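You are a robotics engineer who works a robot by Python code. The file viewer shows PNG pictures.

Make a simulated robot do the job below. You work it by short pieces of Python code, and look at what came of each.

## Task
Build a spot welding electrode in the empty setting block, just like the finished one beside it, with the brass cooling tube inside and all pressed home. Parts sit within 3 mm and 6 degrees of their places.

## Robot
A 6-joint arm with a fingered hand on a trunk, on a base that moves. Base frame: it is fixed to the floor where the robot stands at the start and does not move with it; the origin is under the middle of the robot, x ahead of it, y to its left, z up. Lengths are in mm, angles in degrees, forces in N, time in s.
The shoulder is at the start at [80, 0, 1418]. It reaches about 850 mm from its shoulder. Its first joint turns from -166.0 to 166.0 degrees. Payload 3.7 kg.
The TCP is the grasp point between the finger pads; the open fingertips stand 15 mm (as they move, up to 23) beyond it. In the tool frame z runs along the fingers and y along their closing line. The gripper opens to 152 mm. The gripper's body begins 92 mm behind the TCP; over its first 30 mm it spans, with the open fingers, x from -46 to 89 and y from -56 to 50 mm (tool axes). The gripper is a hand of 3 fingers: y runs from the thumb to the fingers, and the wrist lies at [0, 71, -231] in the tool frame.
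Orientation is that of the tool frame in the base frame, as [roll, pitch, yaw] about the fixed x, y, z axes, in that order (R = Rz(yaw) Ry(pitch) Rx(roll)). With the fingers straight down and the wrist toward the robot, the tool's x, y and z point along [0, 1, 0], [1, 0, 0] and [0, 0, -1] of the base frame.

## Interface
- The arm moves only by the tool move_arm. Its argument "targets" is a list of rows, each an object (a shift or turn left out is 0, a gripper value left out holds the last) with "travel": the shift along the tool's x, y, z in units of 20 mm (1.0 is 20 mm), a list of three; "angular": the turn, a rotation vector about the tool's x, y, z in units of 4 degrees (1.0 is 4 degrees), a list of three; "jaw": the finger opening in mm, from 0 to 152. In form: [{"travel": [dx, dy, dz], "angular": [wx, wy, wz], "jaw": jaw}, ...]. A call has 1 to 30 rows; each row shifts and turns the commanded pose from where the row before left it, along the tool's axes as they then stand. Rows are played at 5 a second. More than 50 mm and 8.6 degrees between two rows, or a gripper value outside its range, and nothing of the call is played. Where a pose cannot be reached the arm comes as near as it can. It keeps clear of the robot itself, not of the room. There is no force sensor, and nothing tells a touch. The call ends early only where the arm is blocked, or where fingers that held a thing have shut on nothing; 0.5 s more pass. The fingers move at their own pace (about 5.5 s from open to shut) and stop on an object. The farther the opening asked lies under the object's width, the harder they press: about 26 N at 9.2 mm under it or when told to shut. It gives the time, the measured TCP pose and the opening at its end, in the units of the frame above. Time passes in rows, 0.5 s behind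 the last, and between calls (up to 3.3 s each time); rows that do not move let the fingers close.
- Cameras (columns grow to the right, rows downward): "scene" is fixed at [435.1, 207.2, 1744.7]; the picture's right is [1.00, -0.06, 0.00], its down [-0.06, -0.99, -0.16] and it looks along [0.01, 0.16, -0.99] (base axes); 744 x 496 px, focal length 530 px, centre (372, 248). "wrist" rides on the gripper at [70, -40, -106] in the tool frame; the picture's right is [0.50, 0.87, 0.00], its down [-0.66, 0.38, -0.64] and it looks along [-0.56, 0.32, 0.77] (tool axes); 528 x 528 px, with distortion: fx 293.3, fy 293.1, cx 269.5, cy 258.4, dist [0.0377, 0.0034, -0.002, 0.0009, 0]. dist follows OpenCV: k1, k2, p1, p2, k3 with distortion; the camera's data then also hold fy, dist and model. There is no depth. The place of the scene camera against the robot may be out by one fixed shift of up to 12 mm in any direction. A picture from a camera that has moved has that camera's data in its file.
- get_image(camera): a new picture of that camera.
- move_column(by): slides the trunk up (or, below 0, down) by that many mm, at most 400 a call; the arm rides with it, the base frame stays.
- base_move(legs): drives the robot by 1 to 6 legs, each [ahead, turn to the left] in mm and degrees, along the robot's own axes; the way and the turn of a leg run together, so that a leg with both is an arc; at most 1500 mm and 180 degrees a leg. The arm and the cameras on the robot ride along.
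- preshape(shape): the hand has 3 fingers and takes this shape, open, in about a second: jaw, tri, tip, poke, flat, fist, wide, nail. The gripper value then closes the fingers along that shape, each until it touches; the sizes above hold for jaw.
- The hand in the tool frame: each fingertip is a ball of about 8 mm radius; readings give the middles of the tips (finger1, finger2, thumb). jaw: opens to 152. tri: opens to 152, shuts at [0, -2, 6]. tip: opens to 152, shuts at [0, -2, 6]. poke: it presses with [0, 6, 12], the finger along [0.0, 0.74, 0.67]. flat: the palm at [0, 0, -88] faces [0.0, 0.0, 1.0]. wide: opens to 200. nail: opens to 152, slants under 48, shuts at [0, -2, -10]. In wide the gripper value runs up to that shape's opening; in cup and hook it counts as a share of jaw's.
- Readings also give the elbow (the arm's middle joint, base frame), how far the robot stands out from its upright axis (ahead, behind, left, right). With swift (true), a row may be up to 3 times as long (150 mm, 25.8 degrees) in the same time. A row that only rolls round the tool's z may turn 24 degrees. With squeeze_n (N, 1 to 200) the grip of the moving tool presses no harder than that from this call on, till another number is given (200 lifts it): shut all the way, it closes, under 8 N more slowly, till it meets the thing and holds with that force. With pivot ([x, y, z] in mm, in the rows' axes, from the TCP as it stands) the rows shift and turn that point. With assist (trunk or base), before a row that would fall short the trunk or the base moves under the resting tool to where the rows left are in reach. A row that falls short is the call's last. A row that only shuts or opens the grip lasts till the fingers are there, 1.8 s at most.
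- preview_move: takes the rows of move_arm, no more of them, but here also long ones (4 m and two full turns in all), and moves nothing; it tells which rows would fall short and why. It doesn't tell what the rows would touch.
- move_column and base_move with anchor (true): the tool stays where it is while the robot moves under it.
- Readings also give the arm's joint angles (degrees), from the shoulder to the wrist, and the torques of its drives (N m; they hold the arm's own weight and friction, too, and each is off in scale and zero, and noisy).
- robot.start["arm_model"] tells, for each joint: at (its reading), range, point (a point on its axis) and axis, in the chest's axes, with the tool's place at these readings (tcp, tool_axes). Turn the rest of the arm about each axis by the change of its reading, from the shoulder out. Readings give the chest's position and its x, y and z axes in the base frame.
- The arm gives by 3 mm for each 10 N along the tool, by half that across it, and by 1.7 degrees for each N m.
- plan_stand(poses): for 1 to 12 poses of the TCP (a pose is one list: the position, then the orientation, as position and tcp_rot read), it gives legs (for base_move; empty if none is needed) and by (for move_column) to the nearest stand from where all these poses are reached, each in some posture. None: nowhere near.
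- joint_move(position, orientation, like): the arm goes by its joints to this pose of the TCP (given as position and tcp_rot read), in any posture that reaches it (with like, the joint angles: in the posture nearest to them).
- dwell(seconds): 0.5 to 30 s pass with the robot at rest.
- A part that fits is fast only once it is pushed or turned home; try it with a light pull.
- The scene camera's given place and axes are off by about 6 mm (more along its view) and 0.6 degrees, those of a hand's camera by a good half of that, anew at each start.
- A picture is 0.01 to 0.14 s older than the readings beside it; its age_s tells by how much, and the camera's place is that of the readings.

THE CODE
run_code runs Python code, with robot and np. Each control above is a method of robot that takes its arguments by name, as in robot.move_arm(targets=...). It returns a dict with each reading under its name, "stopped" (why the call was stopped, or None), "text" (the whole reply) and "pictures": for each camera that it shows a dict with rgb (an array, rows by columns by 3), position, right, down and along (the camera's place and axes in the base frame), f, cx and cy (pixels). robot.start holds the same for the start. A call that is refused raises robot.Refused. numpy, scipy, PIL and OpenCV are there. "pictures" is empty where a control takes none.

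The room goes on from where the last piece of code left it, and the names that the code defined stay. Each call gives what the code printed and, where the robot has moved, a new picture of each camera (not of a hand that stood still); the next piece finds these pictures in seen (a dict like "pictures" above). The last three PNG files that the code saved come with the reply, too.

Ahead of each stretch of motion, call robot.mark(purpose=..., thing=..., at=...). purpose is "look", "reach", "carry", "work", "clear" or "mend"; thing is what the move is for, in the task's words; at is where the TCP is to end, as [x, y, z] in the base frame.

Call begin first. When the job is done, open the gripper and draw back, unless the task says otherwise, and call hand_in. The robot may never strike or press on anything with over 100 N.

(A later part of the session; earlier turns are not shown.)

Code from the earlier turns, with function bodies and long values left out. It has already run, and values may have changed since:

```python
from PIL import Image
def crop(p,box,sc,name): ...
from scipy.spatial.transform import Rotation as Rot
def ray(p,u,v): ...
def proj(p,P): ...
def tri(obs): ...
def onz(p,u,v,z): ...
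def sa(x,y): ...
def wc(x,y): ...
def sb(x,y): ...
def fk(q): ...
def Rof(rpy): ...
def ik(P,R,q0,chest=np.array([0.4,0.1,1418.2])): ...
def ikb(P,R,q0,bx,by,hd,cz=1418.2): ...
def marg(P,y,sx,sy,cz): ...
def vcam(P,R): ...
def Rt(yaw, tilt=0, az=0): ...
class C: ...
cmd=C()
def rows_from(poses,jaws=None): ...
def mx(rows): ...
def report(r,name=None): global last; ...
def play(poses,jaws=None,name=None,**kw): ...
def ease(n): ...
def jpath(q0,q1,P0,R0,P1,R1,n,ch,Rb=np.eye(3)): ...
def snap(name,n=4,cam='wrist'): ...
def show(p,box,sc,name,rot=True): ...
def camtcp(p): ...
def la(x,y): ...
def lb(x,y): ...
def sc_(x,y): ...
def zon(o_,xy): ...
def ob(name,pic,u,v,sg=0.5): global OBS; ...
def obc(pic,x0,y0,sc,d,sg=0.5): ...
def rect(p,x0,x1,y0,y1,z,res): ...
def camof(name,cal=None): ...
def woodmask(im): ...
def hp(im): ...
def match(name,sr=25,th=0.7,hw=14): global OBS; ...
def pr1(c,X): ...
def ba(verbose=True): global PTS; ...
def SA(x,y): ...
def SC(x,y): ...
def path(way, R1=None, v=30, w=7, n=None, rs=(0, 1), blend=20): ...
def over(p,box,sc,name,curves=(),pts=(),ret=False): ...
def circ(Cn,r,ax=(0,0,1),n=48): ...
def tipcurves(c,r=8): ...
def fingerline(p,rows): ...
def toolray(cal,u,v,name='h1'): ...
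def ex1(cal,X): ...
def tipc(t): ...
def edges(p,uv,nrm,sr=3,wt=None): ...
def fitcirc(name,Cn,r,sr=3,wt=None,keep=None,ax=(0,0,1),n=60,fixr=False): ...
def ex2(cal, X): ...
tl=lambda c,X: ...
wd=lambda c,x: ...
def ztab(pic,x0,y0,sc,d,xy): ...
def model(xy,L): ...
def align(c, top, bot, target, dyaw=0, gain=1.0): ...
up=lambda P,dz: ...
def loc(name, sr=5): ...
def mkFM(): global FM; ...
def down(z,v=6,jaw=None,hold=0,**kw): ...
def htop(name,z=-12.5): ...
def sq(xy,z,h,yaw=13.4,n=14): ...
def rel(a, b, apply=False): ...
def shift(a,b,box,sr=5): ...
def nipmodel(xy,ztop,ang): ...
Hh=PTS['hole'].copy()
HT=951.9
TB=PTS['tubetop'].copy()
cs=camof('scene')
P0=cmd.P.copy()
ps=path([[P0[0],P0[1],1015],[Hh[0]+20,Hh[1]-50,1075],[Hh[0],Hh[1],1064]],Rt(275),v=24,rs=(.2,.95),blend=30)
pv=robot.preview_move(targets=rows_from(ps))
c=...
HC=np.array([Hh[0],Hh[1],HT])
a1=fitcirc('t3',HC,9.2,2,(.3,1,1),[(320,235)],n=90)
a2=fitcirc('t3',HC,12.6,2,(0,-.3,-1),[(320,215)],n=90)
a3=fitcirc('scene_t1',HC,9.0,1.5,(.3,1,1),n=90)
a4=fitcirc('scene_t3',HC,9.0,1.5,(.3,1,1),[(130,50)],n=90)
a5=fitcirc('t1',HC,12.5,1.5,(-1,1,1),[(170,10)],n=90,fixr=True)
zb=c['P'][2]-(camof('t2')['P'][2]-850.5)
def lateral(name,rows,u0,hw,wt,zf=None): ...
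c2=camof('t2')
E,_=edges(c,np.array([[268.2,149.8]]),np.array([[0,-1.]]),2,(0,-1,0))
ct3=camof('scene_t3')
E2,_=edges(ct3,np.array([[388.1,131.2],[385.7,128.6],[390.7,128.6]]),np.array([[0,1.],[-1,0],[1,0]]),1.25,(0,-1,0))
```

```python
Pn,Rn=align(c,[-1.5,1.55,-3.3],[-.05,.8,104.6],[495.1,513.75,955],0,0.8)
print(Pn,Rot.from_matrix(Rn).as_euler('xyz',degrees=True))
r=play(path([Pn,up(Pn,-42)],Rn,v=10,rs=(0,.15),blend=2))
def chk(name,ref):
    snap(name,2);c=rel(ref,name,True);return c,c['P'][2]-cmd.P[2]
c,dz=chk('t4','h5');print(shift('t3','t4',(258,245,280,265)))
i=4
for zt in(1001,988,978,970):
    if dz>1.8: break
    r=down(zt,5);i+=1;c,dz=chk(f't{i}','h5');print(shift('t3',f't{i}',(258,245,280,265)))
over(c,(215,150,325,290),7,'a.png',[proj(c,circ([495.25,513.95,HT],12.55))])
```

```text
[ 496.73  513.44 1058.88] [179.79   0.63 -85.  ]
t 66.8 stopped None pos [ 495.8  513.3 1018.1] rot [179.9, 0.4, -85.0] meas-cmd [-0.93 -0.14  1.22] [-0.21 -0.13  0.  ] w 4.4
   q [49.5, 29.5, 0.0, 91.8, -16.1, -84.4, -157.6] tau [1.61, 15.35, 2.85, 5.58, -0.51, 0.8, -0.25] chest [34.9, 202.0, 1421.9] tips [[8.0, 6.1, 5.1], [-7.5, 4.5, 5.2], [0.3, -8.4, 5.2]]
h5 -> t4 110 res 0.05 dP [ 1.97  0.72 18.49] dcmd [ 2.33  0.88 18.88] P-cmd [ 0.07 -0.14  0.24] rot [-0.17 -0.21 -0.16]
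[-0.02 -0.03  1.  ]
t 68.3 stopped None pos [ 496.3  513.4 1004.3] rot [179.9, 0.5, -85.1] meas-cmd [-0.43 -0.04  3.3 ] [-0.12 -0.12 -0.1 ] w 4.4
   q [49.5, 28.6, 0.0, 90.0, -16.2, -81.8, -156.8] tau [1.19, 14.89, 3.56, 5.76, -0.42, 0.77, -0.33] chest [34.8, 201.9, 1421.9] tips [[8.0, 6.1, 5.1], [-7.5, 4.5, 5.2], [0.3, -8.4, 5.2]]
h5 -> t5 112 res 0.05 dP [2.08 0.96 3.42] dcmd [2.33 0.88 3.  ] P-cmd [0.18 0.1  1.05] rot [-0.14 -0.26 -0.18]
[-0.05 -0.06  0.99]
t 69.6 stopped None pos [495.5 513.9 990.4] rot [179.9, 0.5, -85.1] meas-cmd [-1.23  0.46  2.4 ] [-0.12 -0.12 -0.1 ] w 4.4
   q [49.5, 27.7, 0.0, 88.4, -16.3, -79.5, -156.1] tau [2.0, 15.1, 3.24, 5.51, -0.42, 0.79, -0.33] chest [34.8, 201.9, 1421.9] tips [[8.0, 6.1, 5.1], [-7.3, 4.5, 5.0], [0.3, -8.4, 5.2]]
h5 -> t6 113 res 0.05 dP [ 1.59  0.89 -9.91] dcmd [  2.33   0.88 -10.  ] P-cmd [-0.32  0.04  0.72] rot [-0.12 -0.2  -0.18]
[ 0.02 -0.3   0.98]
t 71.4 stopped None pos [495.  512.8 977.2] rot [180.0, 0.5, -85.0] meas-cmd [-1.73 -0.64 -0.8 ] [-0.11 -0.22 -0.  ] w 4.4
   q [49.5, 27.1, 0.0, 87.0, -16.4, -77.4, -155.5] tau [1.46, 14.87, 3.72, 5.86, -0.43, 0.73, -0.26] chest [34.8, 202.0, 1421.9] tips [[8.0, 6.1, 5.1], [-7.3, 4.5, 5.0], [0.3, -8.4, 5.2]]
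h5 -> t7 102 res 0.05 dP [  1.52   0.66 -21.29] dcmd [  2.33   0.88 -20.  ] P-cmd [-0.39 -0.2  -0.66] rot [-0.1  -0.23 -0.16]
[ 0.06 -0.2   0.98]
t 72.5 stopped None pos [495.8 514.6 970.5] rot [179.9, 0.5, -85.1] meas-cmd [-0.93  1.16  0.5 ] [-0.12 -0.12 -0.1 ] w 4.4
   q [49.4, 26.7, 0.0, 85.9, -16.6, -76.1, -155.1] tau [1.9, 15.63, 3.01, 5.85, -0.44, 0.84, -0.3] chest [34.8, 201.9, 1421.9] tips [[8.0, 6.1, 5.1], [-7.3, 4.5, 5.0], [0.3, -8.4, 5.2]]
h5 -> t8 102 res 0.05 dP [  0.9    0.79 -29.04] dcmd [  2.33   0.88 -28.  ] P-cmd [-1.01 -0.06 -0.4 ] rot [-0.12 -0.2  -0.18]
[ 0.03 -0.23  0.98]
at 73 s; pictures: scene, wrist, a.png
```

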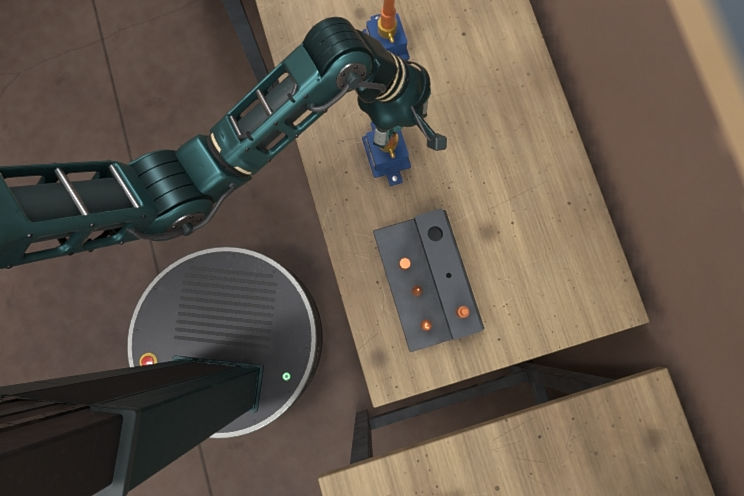

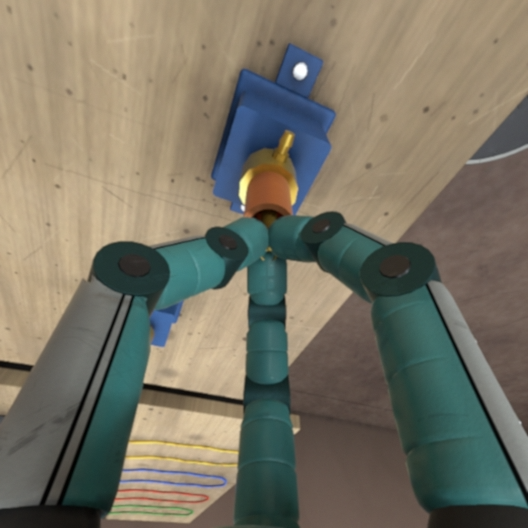

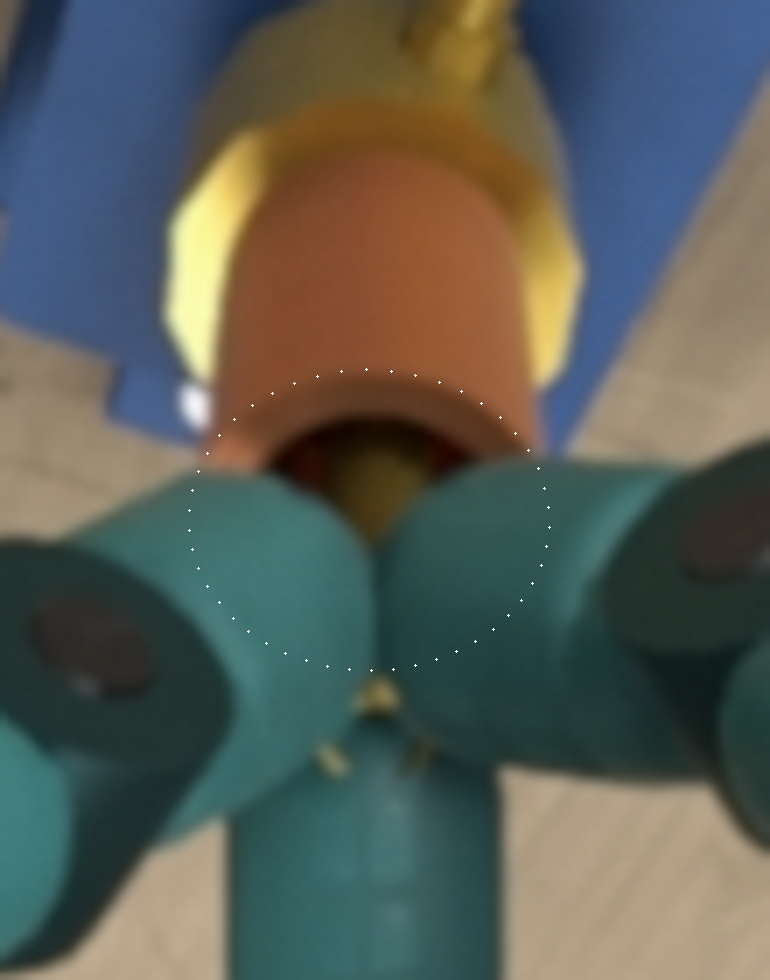

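```python
robot.mark(purpose="work",thing="press the brass cooling tube home in the holder",at=[float(cmd.P[0]),float(cmd.P[1]),964])
r=down(964,3);c,dz=chk('t9','h5');print(shift('t3','t9',(258,245,280,265)),c['P'])
over(c,(215,150,325,290),7,'a.png',[proj(c,circ([495.25,513.95,HT],12.55))])
```

```text
t 73.6 stopped None pos [495.3 514.4 966.6] rot [-179.9, 0.5, -85.3] meas-cmd [-1.43  0.96  2.6 ] [-0.1  -0.32 -0.3 ] w 4.5
   q [49.5, 26.6, 0.0, 84.9, -16.6, -74.9, -154.7] tau [2.25, 12.64, 3.17, 4.28, -0.36, 0.53, -0.25] chest [33.6, 200.2, 1421.9] tips [[8.0, 6.1, 5.1], [-7.3, 4.5, 5.0], [0.3, -8.4, 5.2]]
h5 -> t9 102 res 0.05 dP [  2.02   0.93 -33.52] dcmd [  2.33   0.88 -34.  ] P-cmd [0.11 0.08 1.11] rot [-0.02 -0.35 -0.17]
[ 0.04 -0.01  0.98] [496.84 513.51 965.11]
at 74 s; pictures: scene, wrist, a.png
```

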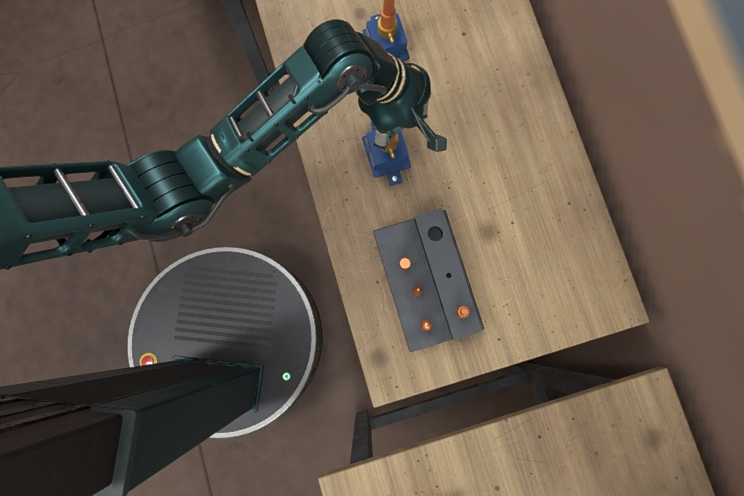

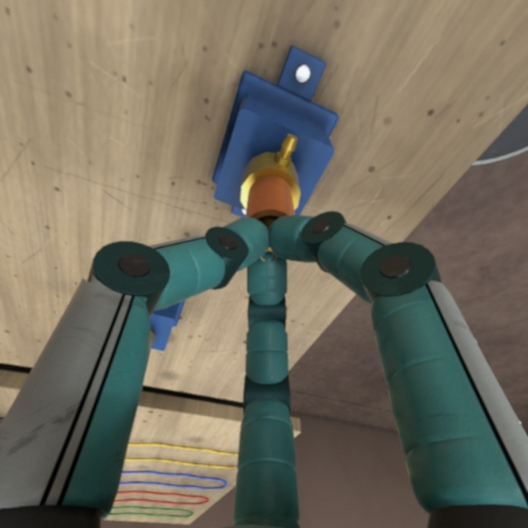

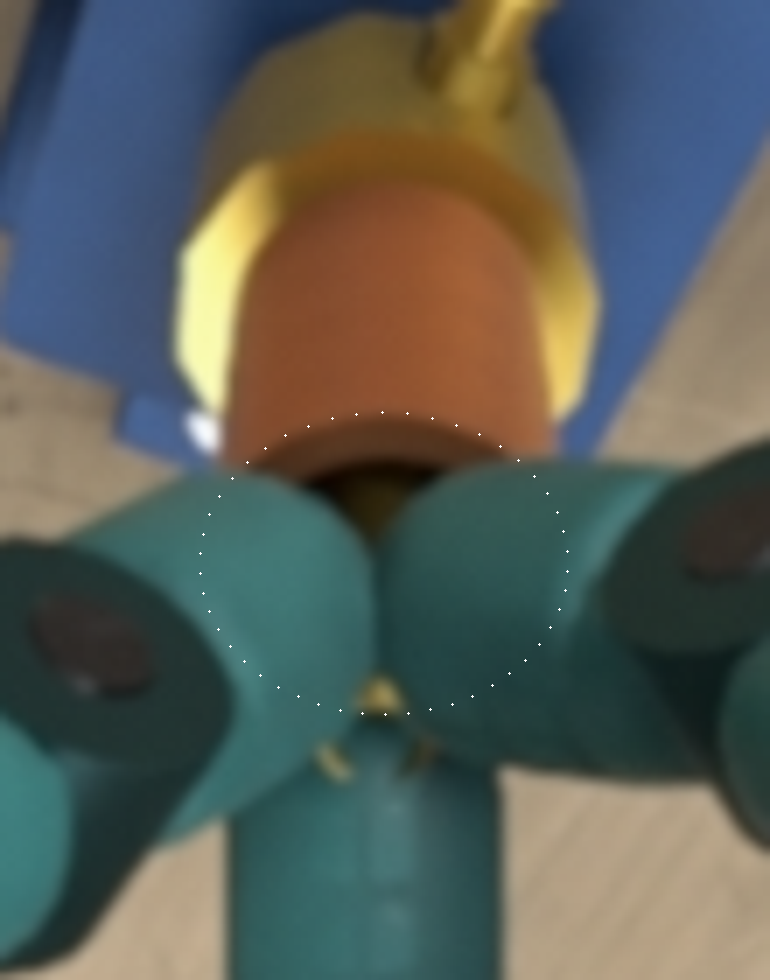

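```python
r=play([(np.array([496.3,513.3,z]),cmd.R) for z in(962,959.5,957.5,957.5)]);c,dz=chk('t10','h5');print(shift('t3','t10',(258,245,280,265)),c['P'])
Image.fromarray(np.hstack([over(camof(k),(235,200,300,275),9,'',ret=True) for k in('t8','t9','t10')])).save('a.png')
```

```text
t 74.9 stopped None pos [495.5 514.2 964. ] rot [-179.7, 0.8, -85.1] meas-cmd [-0.8  0.9  6.5] [ 0.22 -0.49 -0.11] w 4.9
   q [49.4, 26.4, 0.0, 84.9, -16.7, -74.4, -154.5] tau [1.6, 7.23, 2.98, 1.7, -0.16, -0.31, -0.25] chest [32.7, 200.3, 1423.1] tips [[8.0, 6.1, 5.1], [-7.3, 4.5, 5.0], [0.3, -8.4, 5.2]]
h5 -> t10 101 res 0.06 dP [  1.64   1.07 -34.25] dcmd [  1.89   0.74 -40.5 ] P-cmd [0.17 0.35 6.88] rot [ 0.16 -0.69 -0.18]
[0.02 1.07 0.93] [496.47 513.65 964.38]
at 75 s; pictures: scene, wrist, a.png
```

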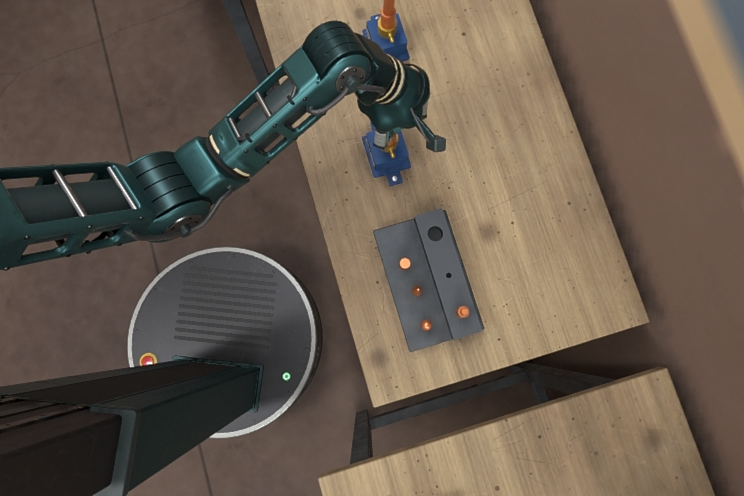

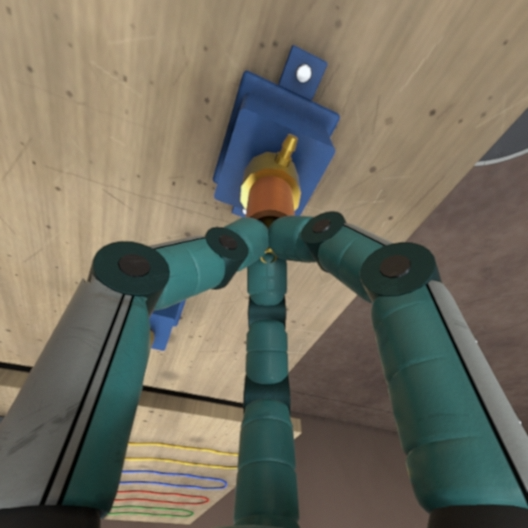

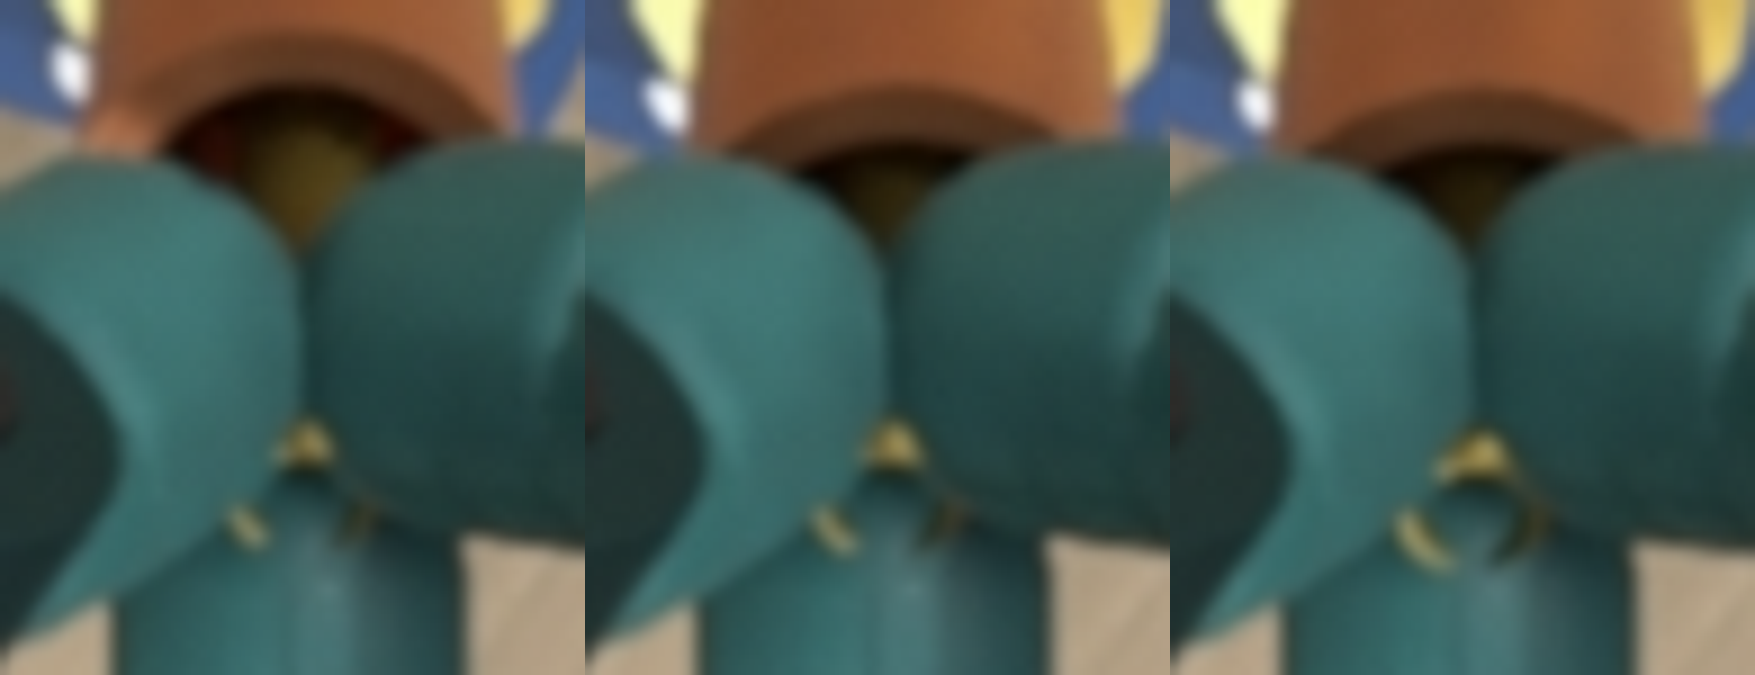

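```python
robot.mark(purpose="work",thing="light pull on the brass cooling tube",at=[496.3,513.3,969])
r=down(969,5);c,dz=chk('t11','h5');print(shift('t3','t11',(258,245,280,265)),c['P'])
def holderz(k):
    c=camof(k);a=fitcirc(k,[495.2,513.9,HT-34],12.55,3.5,(-1,1.5,-1),[(50,130)],n=120,fixr=True);return zon((c,*a[2]),[495.2,513.9])+[0,0,34]
for k in('t7','t8','t9','t10','t11'): print(k,holderz(k))
Image.fromarray(np.hstack([over(camof(k),(230,120,310,275),7,'',[proj(camof(k),m) for m in model([495.2,513.9],[(HT,12.55),(HT-34,12.55)])+nipmodel([495.2,513.9],HT,283.5)[:2]],ret=True) for k in('t8','t10','t11')])).save('a.png')
```

```text
t 76.2 stopped None pos [495.3 513.6 969.6] rot [-180.0, 0.5, -85.1] meas-cmd [-1.   0.3  0.6] [-0.11 -0.22 -0.1 ] w 4.8
   q [49.4, 26.6, 0.0, 85.7, -16.6, -75.8, -155.0] tau [1.8, 15.27, 3.2, 5.43, -0.48, 0.75, -0.3] chest [34.6, 202.0, 1421.7] tips [[8.0, 6.1, 5.1], [-7.3, 4.5, 5.0], [0.3, -8.4, 5.2]]
h5 -> t11 102 res 0.05 dP [  0.84   0.96 -30.29] dcmd [  1.89   0.74 -29.  ] P-cmd [-0.64  0.24 -0.66] rot [-0.11 -0.25 -0.16]
[-0.06 -0.01  0.99] [495.66 513.54 968.34]
t7 [494.87 513.67 952.48]
t8 [494.92 513.71 952.46]
t9 [494.96 513.73 952.4 ]
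t10 [494.84 513.65 952.5 ]
t11 [494.92 513.71 952.48]
at 76 s; pictures: scene, wrist, a.png
```

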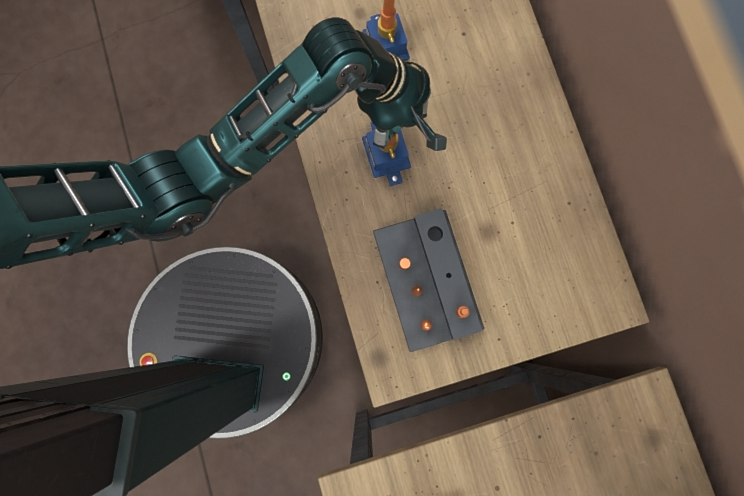

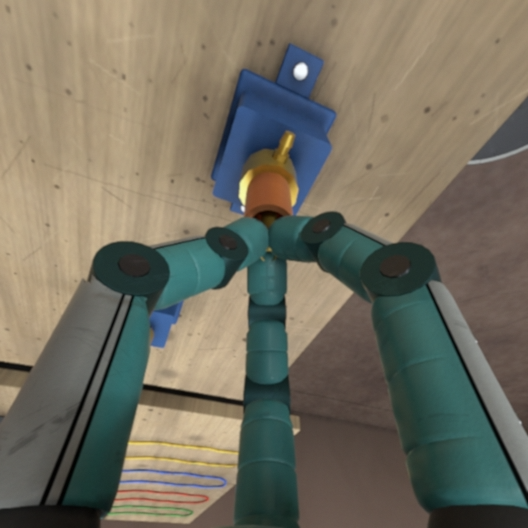

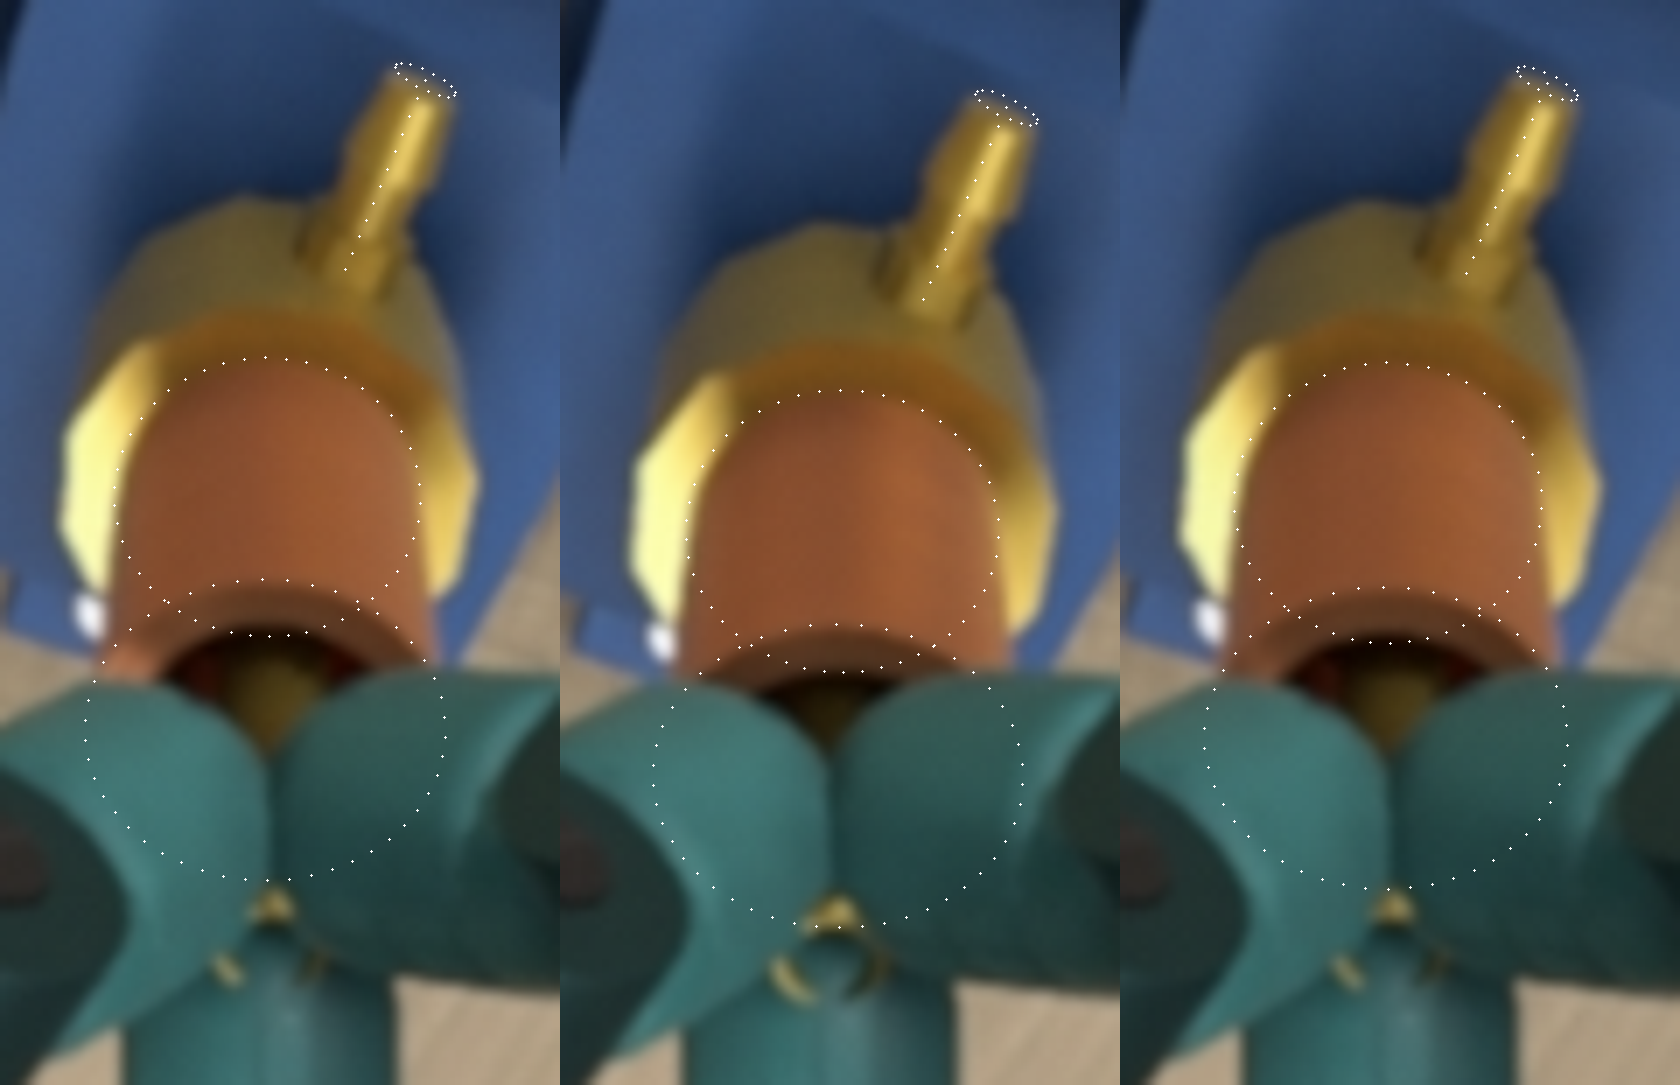

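```python
robot.mark(purpose="work",thing="lift the brass cooling tube clear of its seat and press it home again",at=[496.4,513.35,964])
r=play(path([[496.5,513.4,1005]],v=12))
r=down(980,8);c,dz=chk('t12','h5');sh=shift('t3','t12',(258,245,280,265));print(sh)
if dz<1.8 and abs(sh[1])<.7 and sh[2]>.9:
    r=play([(np.array([496.3,513.3,z]),cmd.R) for z in(976,970,965,960,955,951.5,951.5,951.5)]);c,dz=chk('t13','h5');print(shift('t3','t13',(258,245,280,265)),c['P'])
    Image.fromarray(np.hstack([over(camof(k),(235,200,300,275),9,'',ret=True) for k in('t12','t10','t13')])).save('a.png')
```

```text
t 77.7 stopped None pos [ 496.2  513.7 1004.9] rot [-180.0, 0.5, -85.1] meas-cmd [-0.3  0.3 -0.1] [-0.11 -0.22 -0.1 ] w 4.8
   q [49.4, 28.5, 0.0, 90.6, -16.2, -82.3, -157.0] tau [1.87, 16.21, 2.59, 6.0, -0.48, 0.67, -0.31] chest [34.8, 202.2, 1421.7] tips [[8.0, 6.1, 5.1], [-7.3, 4.5, 5.0], [0.3, -8.4, 5.2]]
t 79.2 stopped None pos [495.2 514.6 980. ] rot [179.9, 0.5, -85.1] meas-cmd [-1.3  1.2  0. ] [-0.12 -0.12 -0.1 ] w 4.5
   q [49.4, 27.2, 0.0, 87.2, -16.5, -77.8, -155.6] tau [1.66, 14.25, 3.34, 5.75, -0.43, 0.75, -0.27] chest [34.7, 202.1, 1421.7] tips [[8.0, 6.1, 5.1], [-7.3, 4.5, 5.0], [0.3, -8.4, 5.2]]
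h5 -> t12 104 res 0.06 dP [  1.06   1.15 -19.18] dcmd [  2.09   0.84 -18.  ] P-cmd [-0.61  0.33 -0.55] rot [-0.13 -0.24 -0.16]
[ 0.04 -0.22  0.98]
t 81.0 stopped None pos [496.8 514.5 963. ] rot [-179.0, 0.9, -85.2] meas-cmd [ 0.5  1.2 11.5] [ 0.38 -1.18 -0.21] w 4.8
   q [49.5, 26.4, 0.0, 84.3, -16.8, -73.5, -154.3] tau [1.31, 2.23, 3.72, -2.04, 0.03, -0.94, -0.26] chest [32.1, 199.2, 1421.3] tips [[8.0, 6.1, 5.1], [-7.3, 4.5, 5.0], [0.3, -8.4, 5.2]]
h5 -> t13 101 res 0.06 dP [  2.82   1.2  -35.56] dcmd [  1.89   0.74 -46.5 ] P-cmd [ 1.34  0.48 11.57] rot [ 0.38 -1.09 -0.17]
[-0.11  2.96  0.81] [497.64 513.78 963.07]
at 81 s; pictures: scene, wrist, a.png
```

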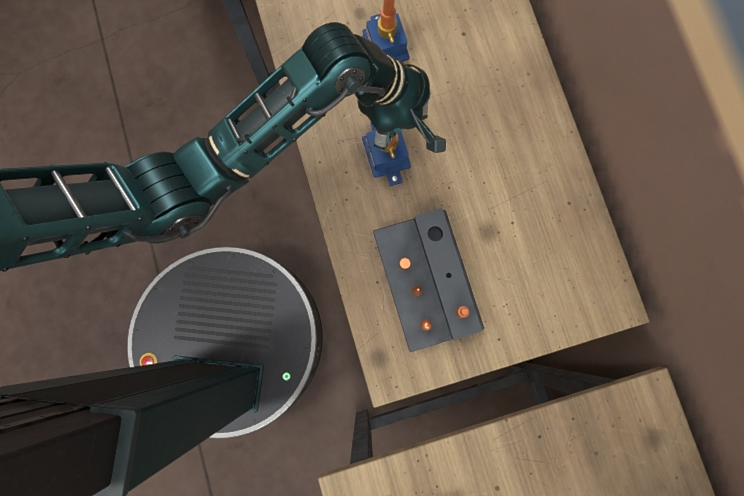

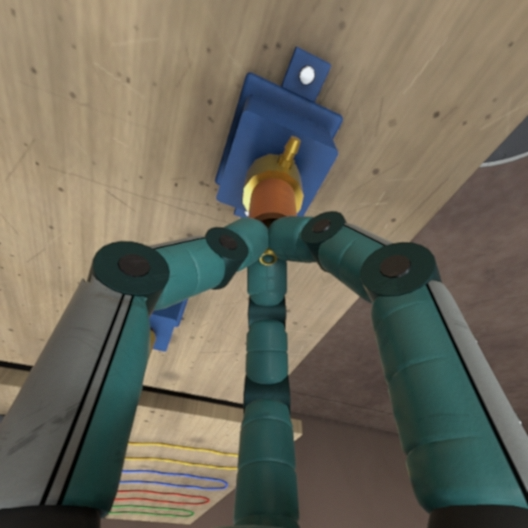

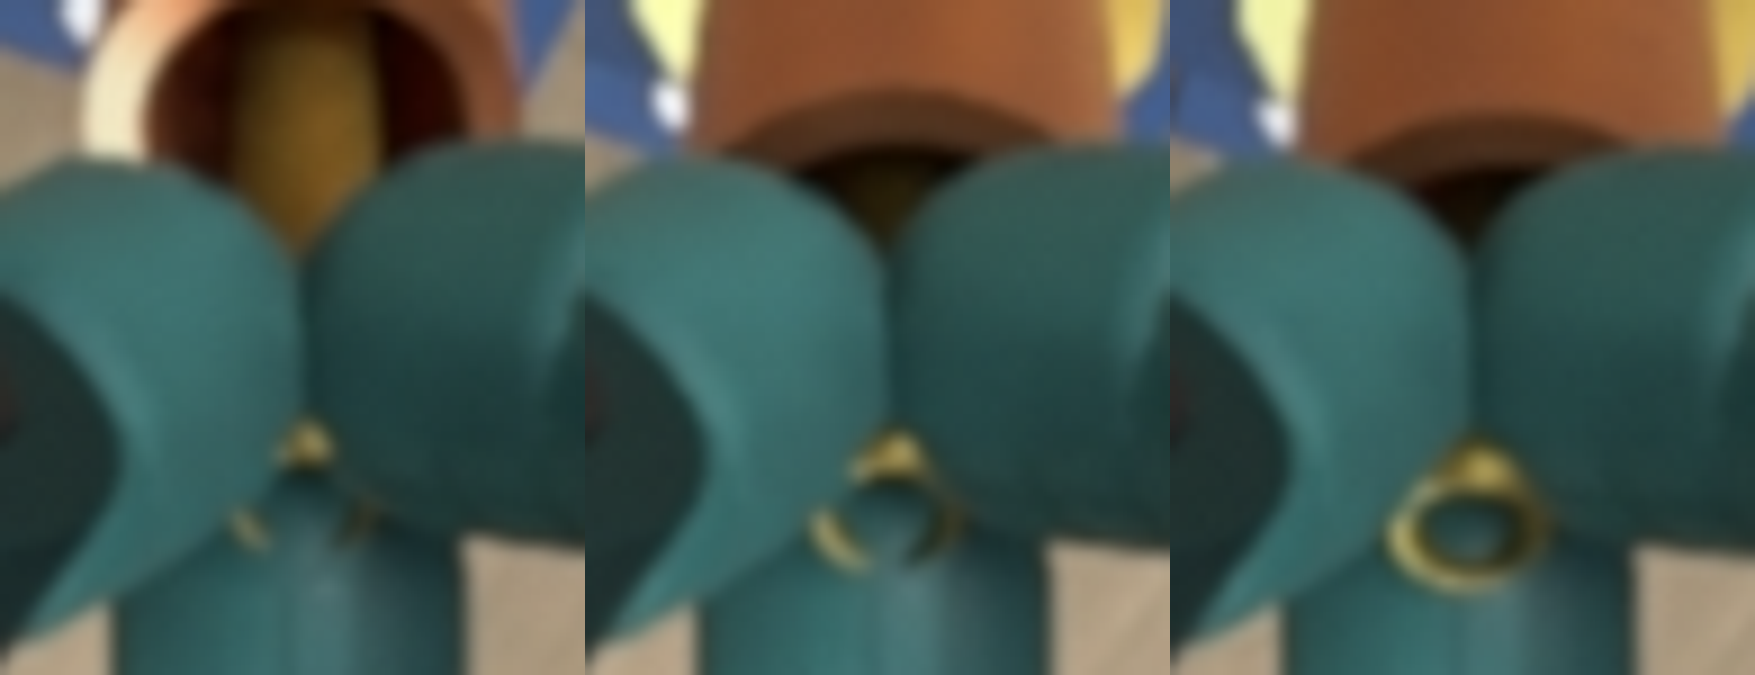

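```python
robot.mark(purpose="work",thing="light pull on the brass cooling tube",at=[496.3,513.3,968])
r=down(967.8,6);c,dz=chk('t14','h5');print(shift('t3','t14',(258,245,280,265)),c['P'],holderz('t13'),holderz('t14'))
```

```text
t 82.2 stopped None pos [494.7 514.9 969.1] rot [180.0, 0.4, -85.1] meas-cmd [-1.6  1.6  1.3] [-0.21 -0.23 -0.1 ] w 4.6
   q [49.5, 26.5, 0.0, 85.6, -16.6, -75.6, -155.0] tau [1.48, 15.94, 2.89, 5.62, -0.46, 0.54, -0.35] chest [36.2, 201.5, 1421.8] tips [[8.0, 6.1, 5.1], [-7.3, 4.5, 5.0], [0.3, -8.4, 5.2]]
h5 -> t14 102 res 0.05 dP [  1.05   0.88 -31.61] dcmd [  1.89   0.74 -30.2 ] P-cmd [-0.43  0.16 -0.78] rot [-0.09 -0.26 -0.16]
[-0.06  1.05  0.93] [495.87 513.46 967.02] [494.95 513.73 952.45] [494.93 513.71 952.35]
at 82 s; pictures: scene, wrist
```

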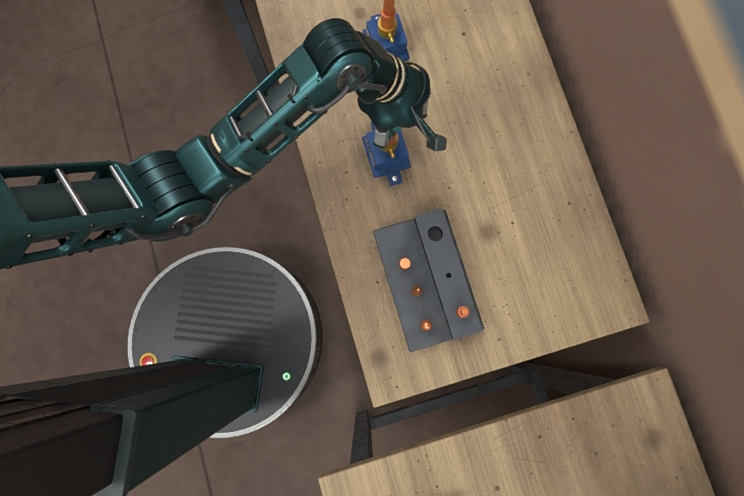

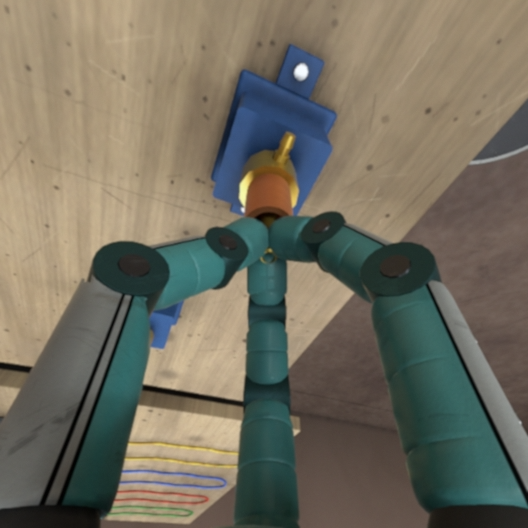

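```python
robot.mark(purpose="work",thing="seat the brass cooling tube on its stop",at=[496.3,513.3,964])
r=play([(np.array([496.3,513.3,z]),cmd.R) for z in(964,960.5,960.5,964)])
robot.mark(purpose="clear",thing="brass cooling tube",at=[496.3,513.3,990])
r=play([(np.array([496.3,513.3,z]),cmd.R) for z in(964,970,982,992)],[32,None,None,None])
w=snap('t15');c=rel('h5','t15',True)
a=fitcirc('t15',[495.2,513.9,HT],12.55,2,(-.5,1,0),[(190,350)]);print(a[:2])
over(c,(215,150,325,260),8,'a.png',[proj(c,circ([495.25,513.95,HT],12.55)),proj(c,circ([495.25,513.95,968.4],3.85))])
```

```text
t 83.1 stopped None pos [495.4 514.2 964.6] rot [180.0, 0.4, -85.2] meas-cmd [-0.9  0.9  0.6] [-0.21 -0.23 -0.2 ] w 4.6
   q [49.4, 26.4, 0.0, 85.2, -16.7, -75.0, -154.7] tau [1.92, 14.62, 3.24, 5.43, -0.33, 0.54, -0.37] chest [36.3, 201.4, 1421.9] tips [[8.0, 6.1, 5.1], [-7.3, 4.5, 5.0], [0.3, -8.4, 5.2]]
t 85.4 stopped None pos [495.1 514.1 991.7] rot [180.0, 0.4, -85.2] meas-cmd [-1.2  0.8 -0.3] [-0.21 -0.23 -0.2 ] w 32.3
   q [49.5, 27.7, 0.0, 89.1, -16.3, -80.0, -156.2] tau [1.76, 16.55, 3.41, 5.37, -0.49, 0.74, -0.32] chest [36.4, 201.5, 1421.9] tips [[19.8, 10.9, 5.7], [-20.2, 11.6, 5.8], [0.2, -24.5, 5.8]]
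h5 -> t15 104 res 0.05 dP [ 0.84  0.63 -7.33] dcmd [ 1.89  0.74 -6.  ] P-cmd [-0.64 -0.09 -0.7 ] rot [-0.07 -0.33 -0.18]
(array([493.54, 513.7 , 951.9 ]), np.float64(10.997726599237415))
at 85 s; pictures: scene, wrist, a.png
```

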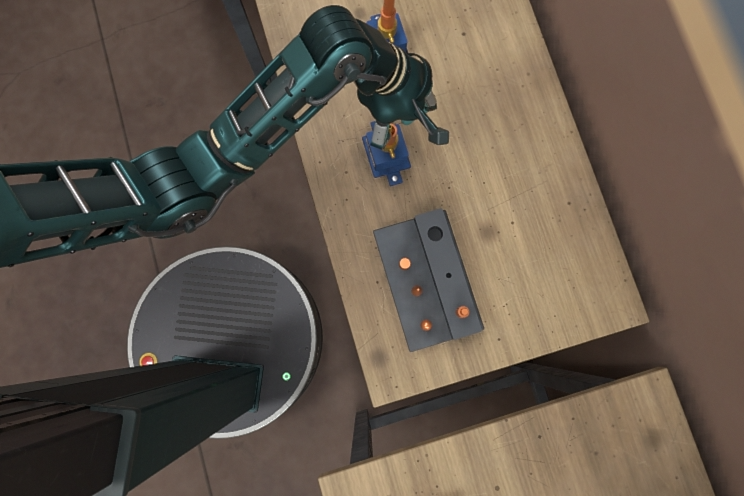

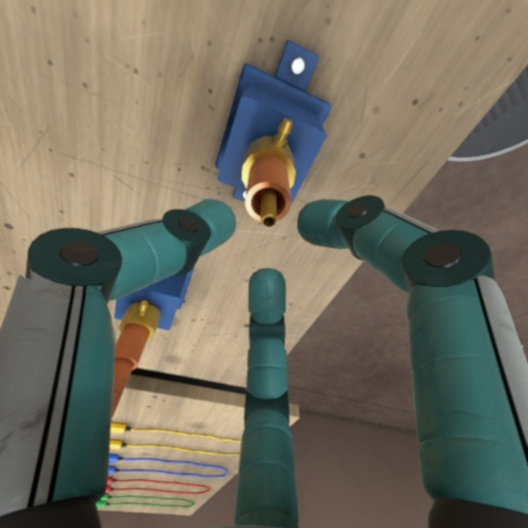

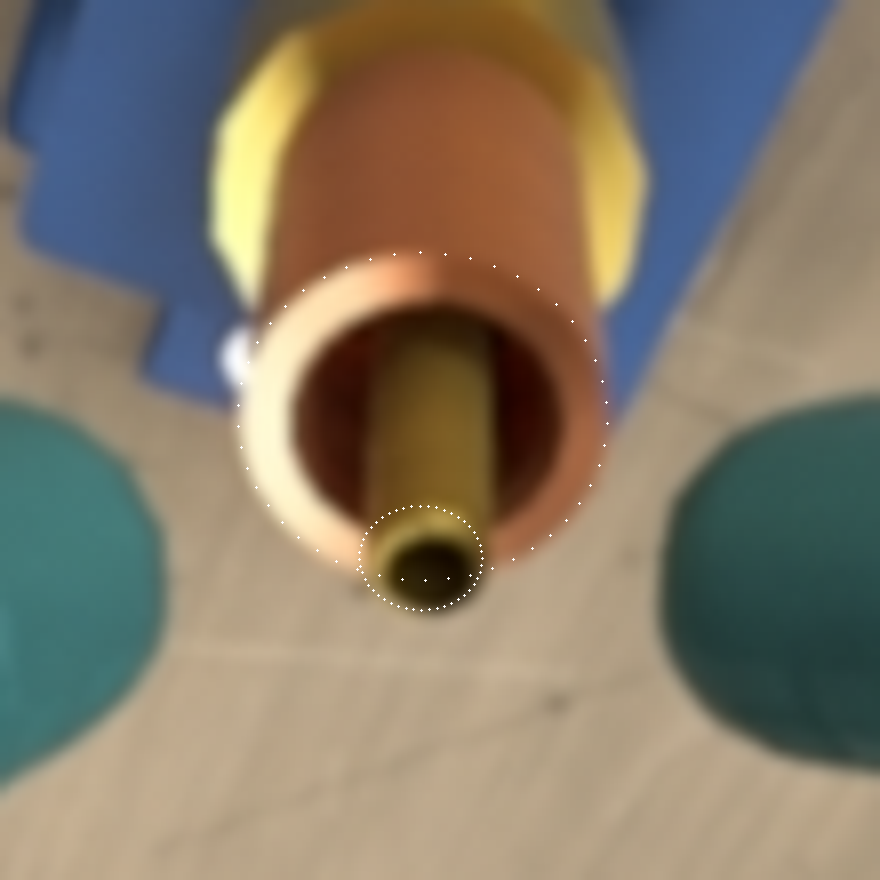

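```python
SK=PTS['shank'].copy()
G=np.array([SK[0]-0.3-0.3,SK[1]-0.5+0.3,894.5])
robot.mark(purpose="reach",thing="copper shank",at=G.tolist())
ps=path([[503,495,1003],[G[0],G[1],985],G],Rt(240),v=30,rs=(0,.8),blend=45)
pv=robot.preview_move(targets=rows_from(ps));print(len(ps),pv['text'])
if 'every row' in pv['text']:
    r=play(ps)
    w=snap('s1');loc('s1');c=rel('t2','s1',True);print(tl(c,SK))
    over(c,(215,170,325,300),7,'a.png',[proj(c,m) for m in model(SK,[(SK[2],5.1),(SK[2]-9,8.8),(868.5,9.3)])])
```

```text
18 every row is in reach
fingertips at the last pose, as now bent (base frame): [[577.0, 208.0, 890.0], [597.0, 244.0, 890.0], [618.0, 209.0, 890.0]]
t 89.5 stopped None pos [598.7 218.8 894.7] rot [180.0, -0.1, -119.8] meas-cmd [-0.3 -1.2  0.2] [-0.09  0.05  0.2 ] w 32.3
   q [83.2, 35.9, 0.0, 52.9, -21.3, -53.9, -145.8] tau [1.75, 17.03, 2.96, 6.51, -0.49, 0.62, -0.29] chest [36.5, 201.5, 1421.9] tips [[19.8, 10.9, 5.7], [-20.2, 11.6, 5.8], [0.2, -24.5, 5.8]]
s1 matches 28 shift [ 0.65 -1.44]
s1 P [599.6  220.81 894.47] P-cmd [ 0.6   0.81 -0.03] rot [-0.08 -0.    0.21]
t2 -> s1 17 res 0.08 dP [ 13.8  -61.87 -60.54] dcmd [ 13.98 -63.17 -59.8 ] P-cmd [0.49 1.05 0.08] rot [-0.16 -0.07  0.15]
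[  0.7   -0.55 -13.93]
at 90 s; pictures: scene, wrist, a.png
```

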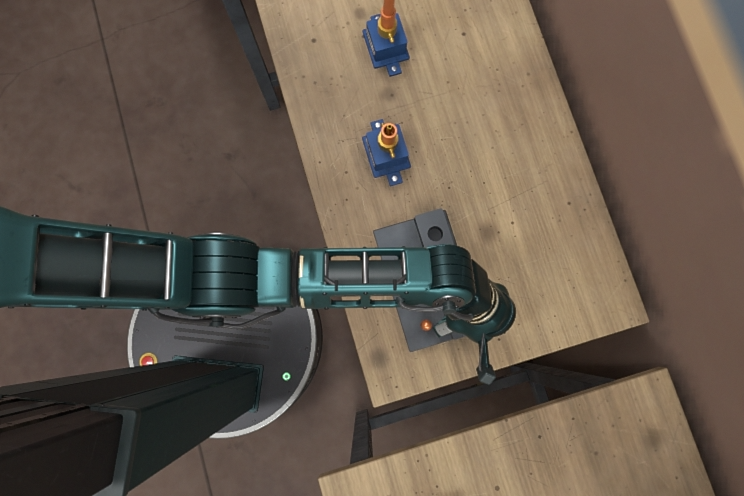

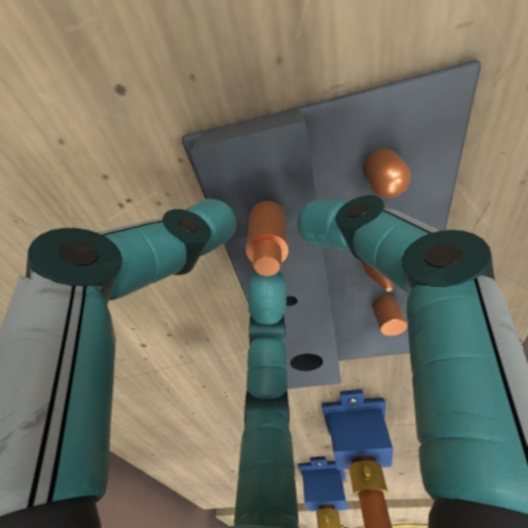

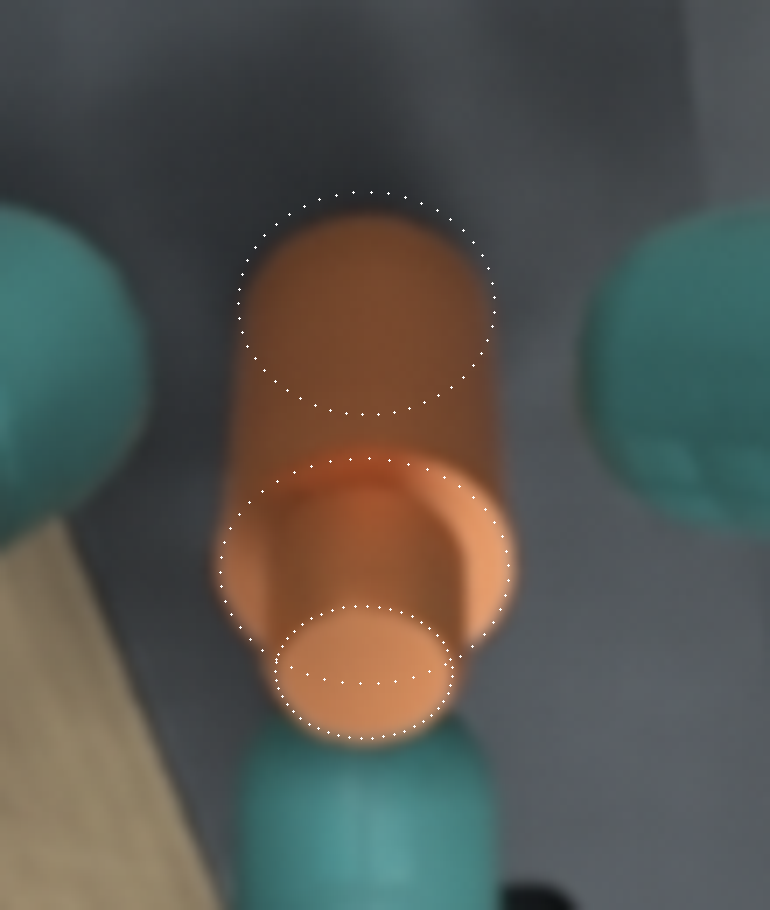

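```python
d=c['Rtool']@np.array([1.1,-0.7,0]);G=cmd.P+[d[0],d[1],0]
r=play([(G,cmd.R)]*2,[None,0])
w=snap('s2');c=rel('s1','s2',True);print(tl(c,SK),tipc(r['fingertips']))
over(c,(215,170,325,300),7,'a.png',[proj(c,m) for m in model(SK,[(SK[2],5.1),(SK[2]-9.5,9.1),(870,9.3)])])
over(camof('s1'),(350,135,425,210),10,'b.png')
```

```text
t 91.2 stopped None pos [598.7 218.9 895.5] rot [180.0, -0.1, -119.8] meas-cmd [-0.36  0.2   1.  ] [-0.09  0.05  0.2 ] w 13.3
   q [83.3, 35.9, 0.0, 52.7, -21.2, -53.8, -145.9] tau [1.35, 17.91, 2.84, 5.9, -0.54, 0.7, -0.34] chest [36.7, 201.5, 1421.9] tips [[13.1, 8.6, 5.1], [-11.2, 6.9, 5.0], [0.0, -12.0, 4.8]]
s1 -> s2 68 res 0.07 dP [ 0.   -1.19 -0.89] dcmd [ 0.06 -1.3   0.  ] P-cmd [ 0.43  1.16 -0.81] rot [-0.15 -0.05  0.17]
[ -0.33   0.05 -14.82] (array([1.38, 1.59]), np.float64(13.657001287340929))
at 91 s; pictures: scene, wrist, a.png, b.png
```

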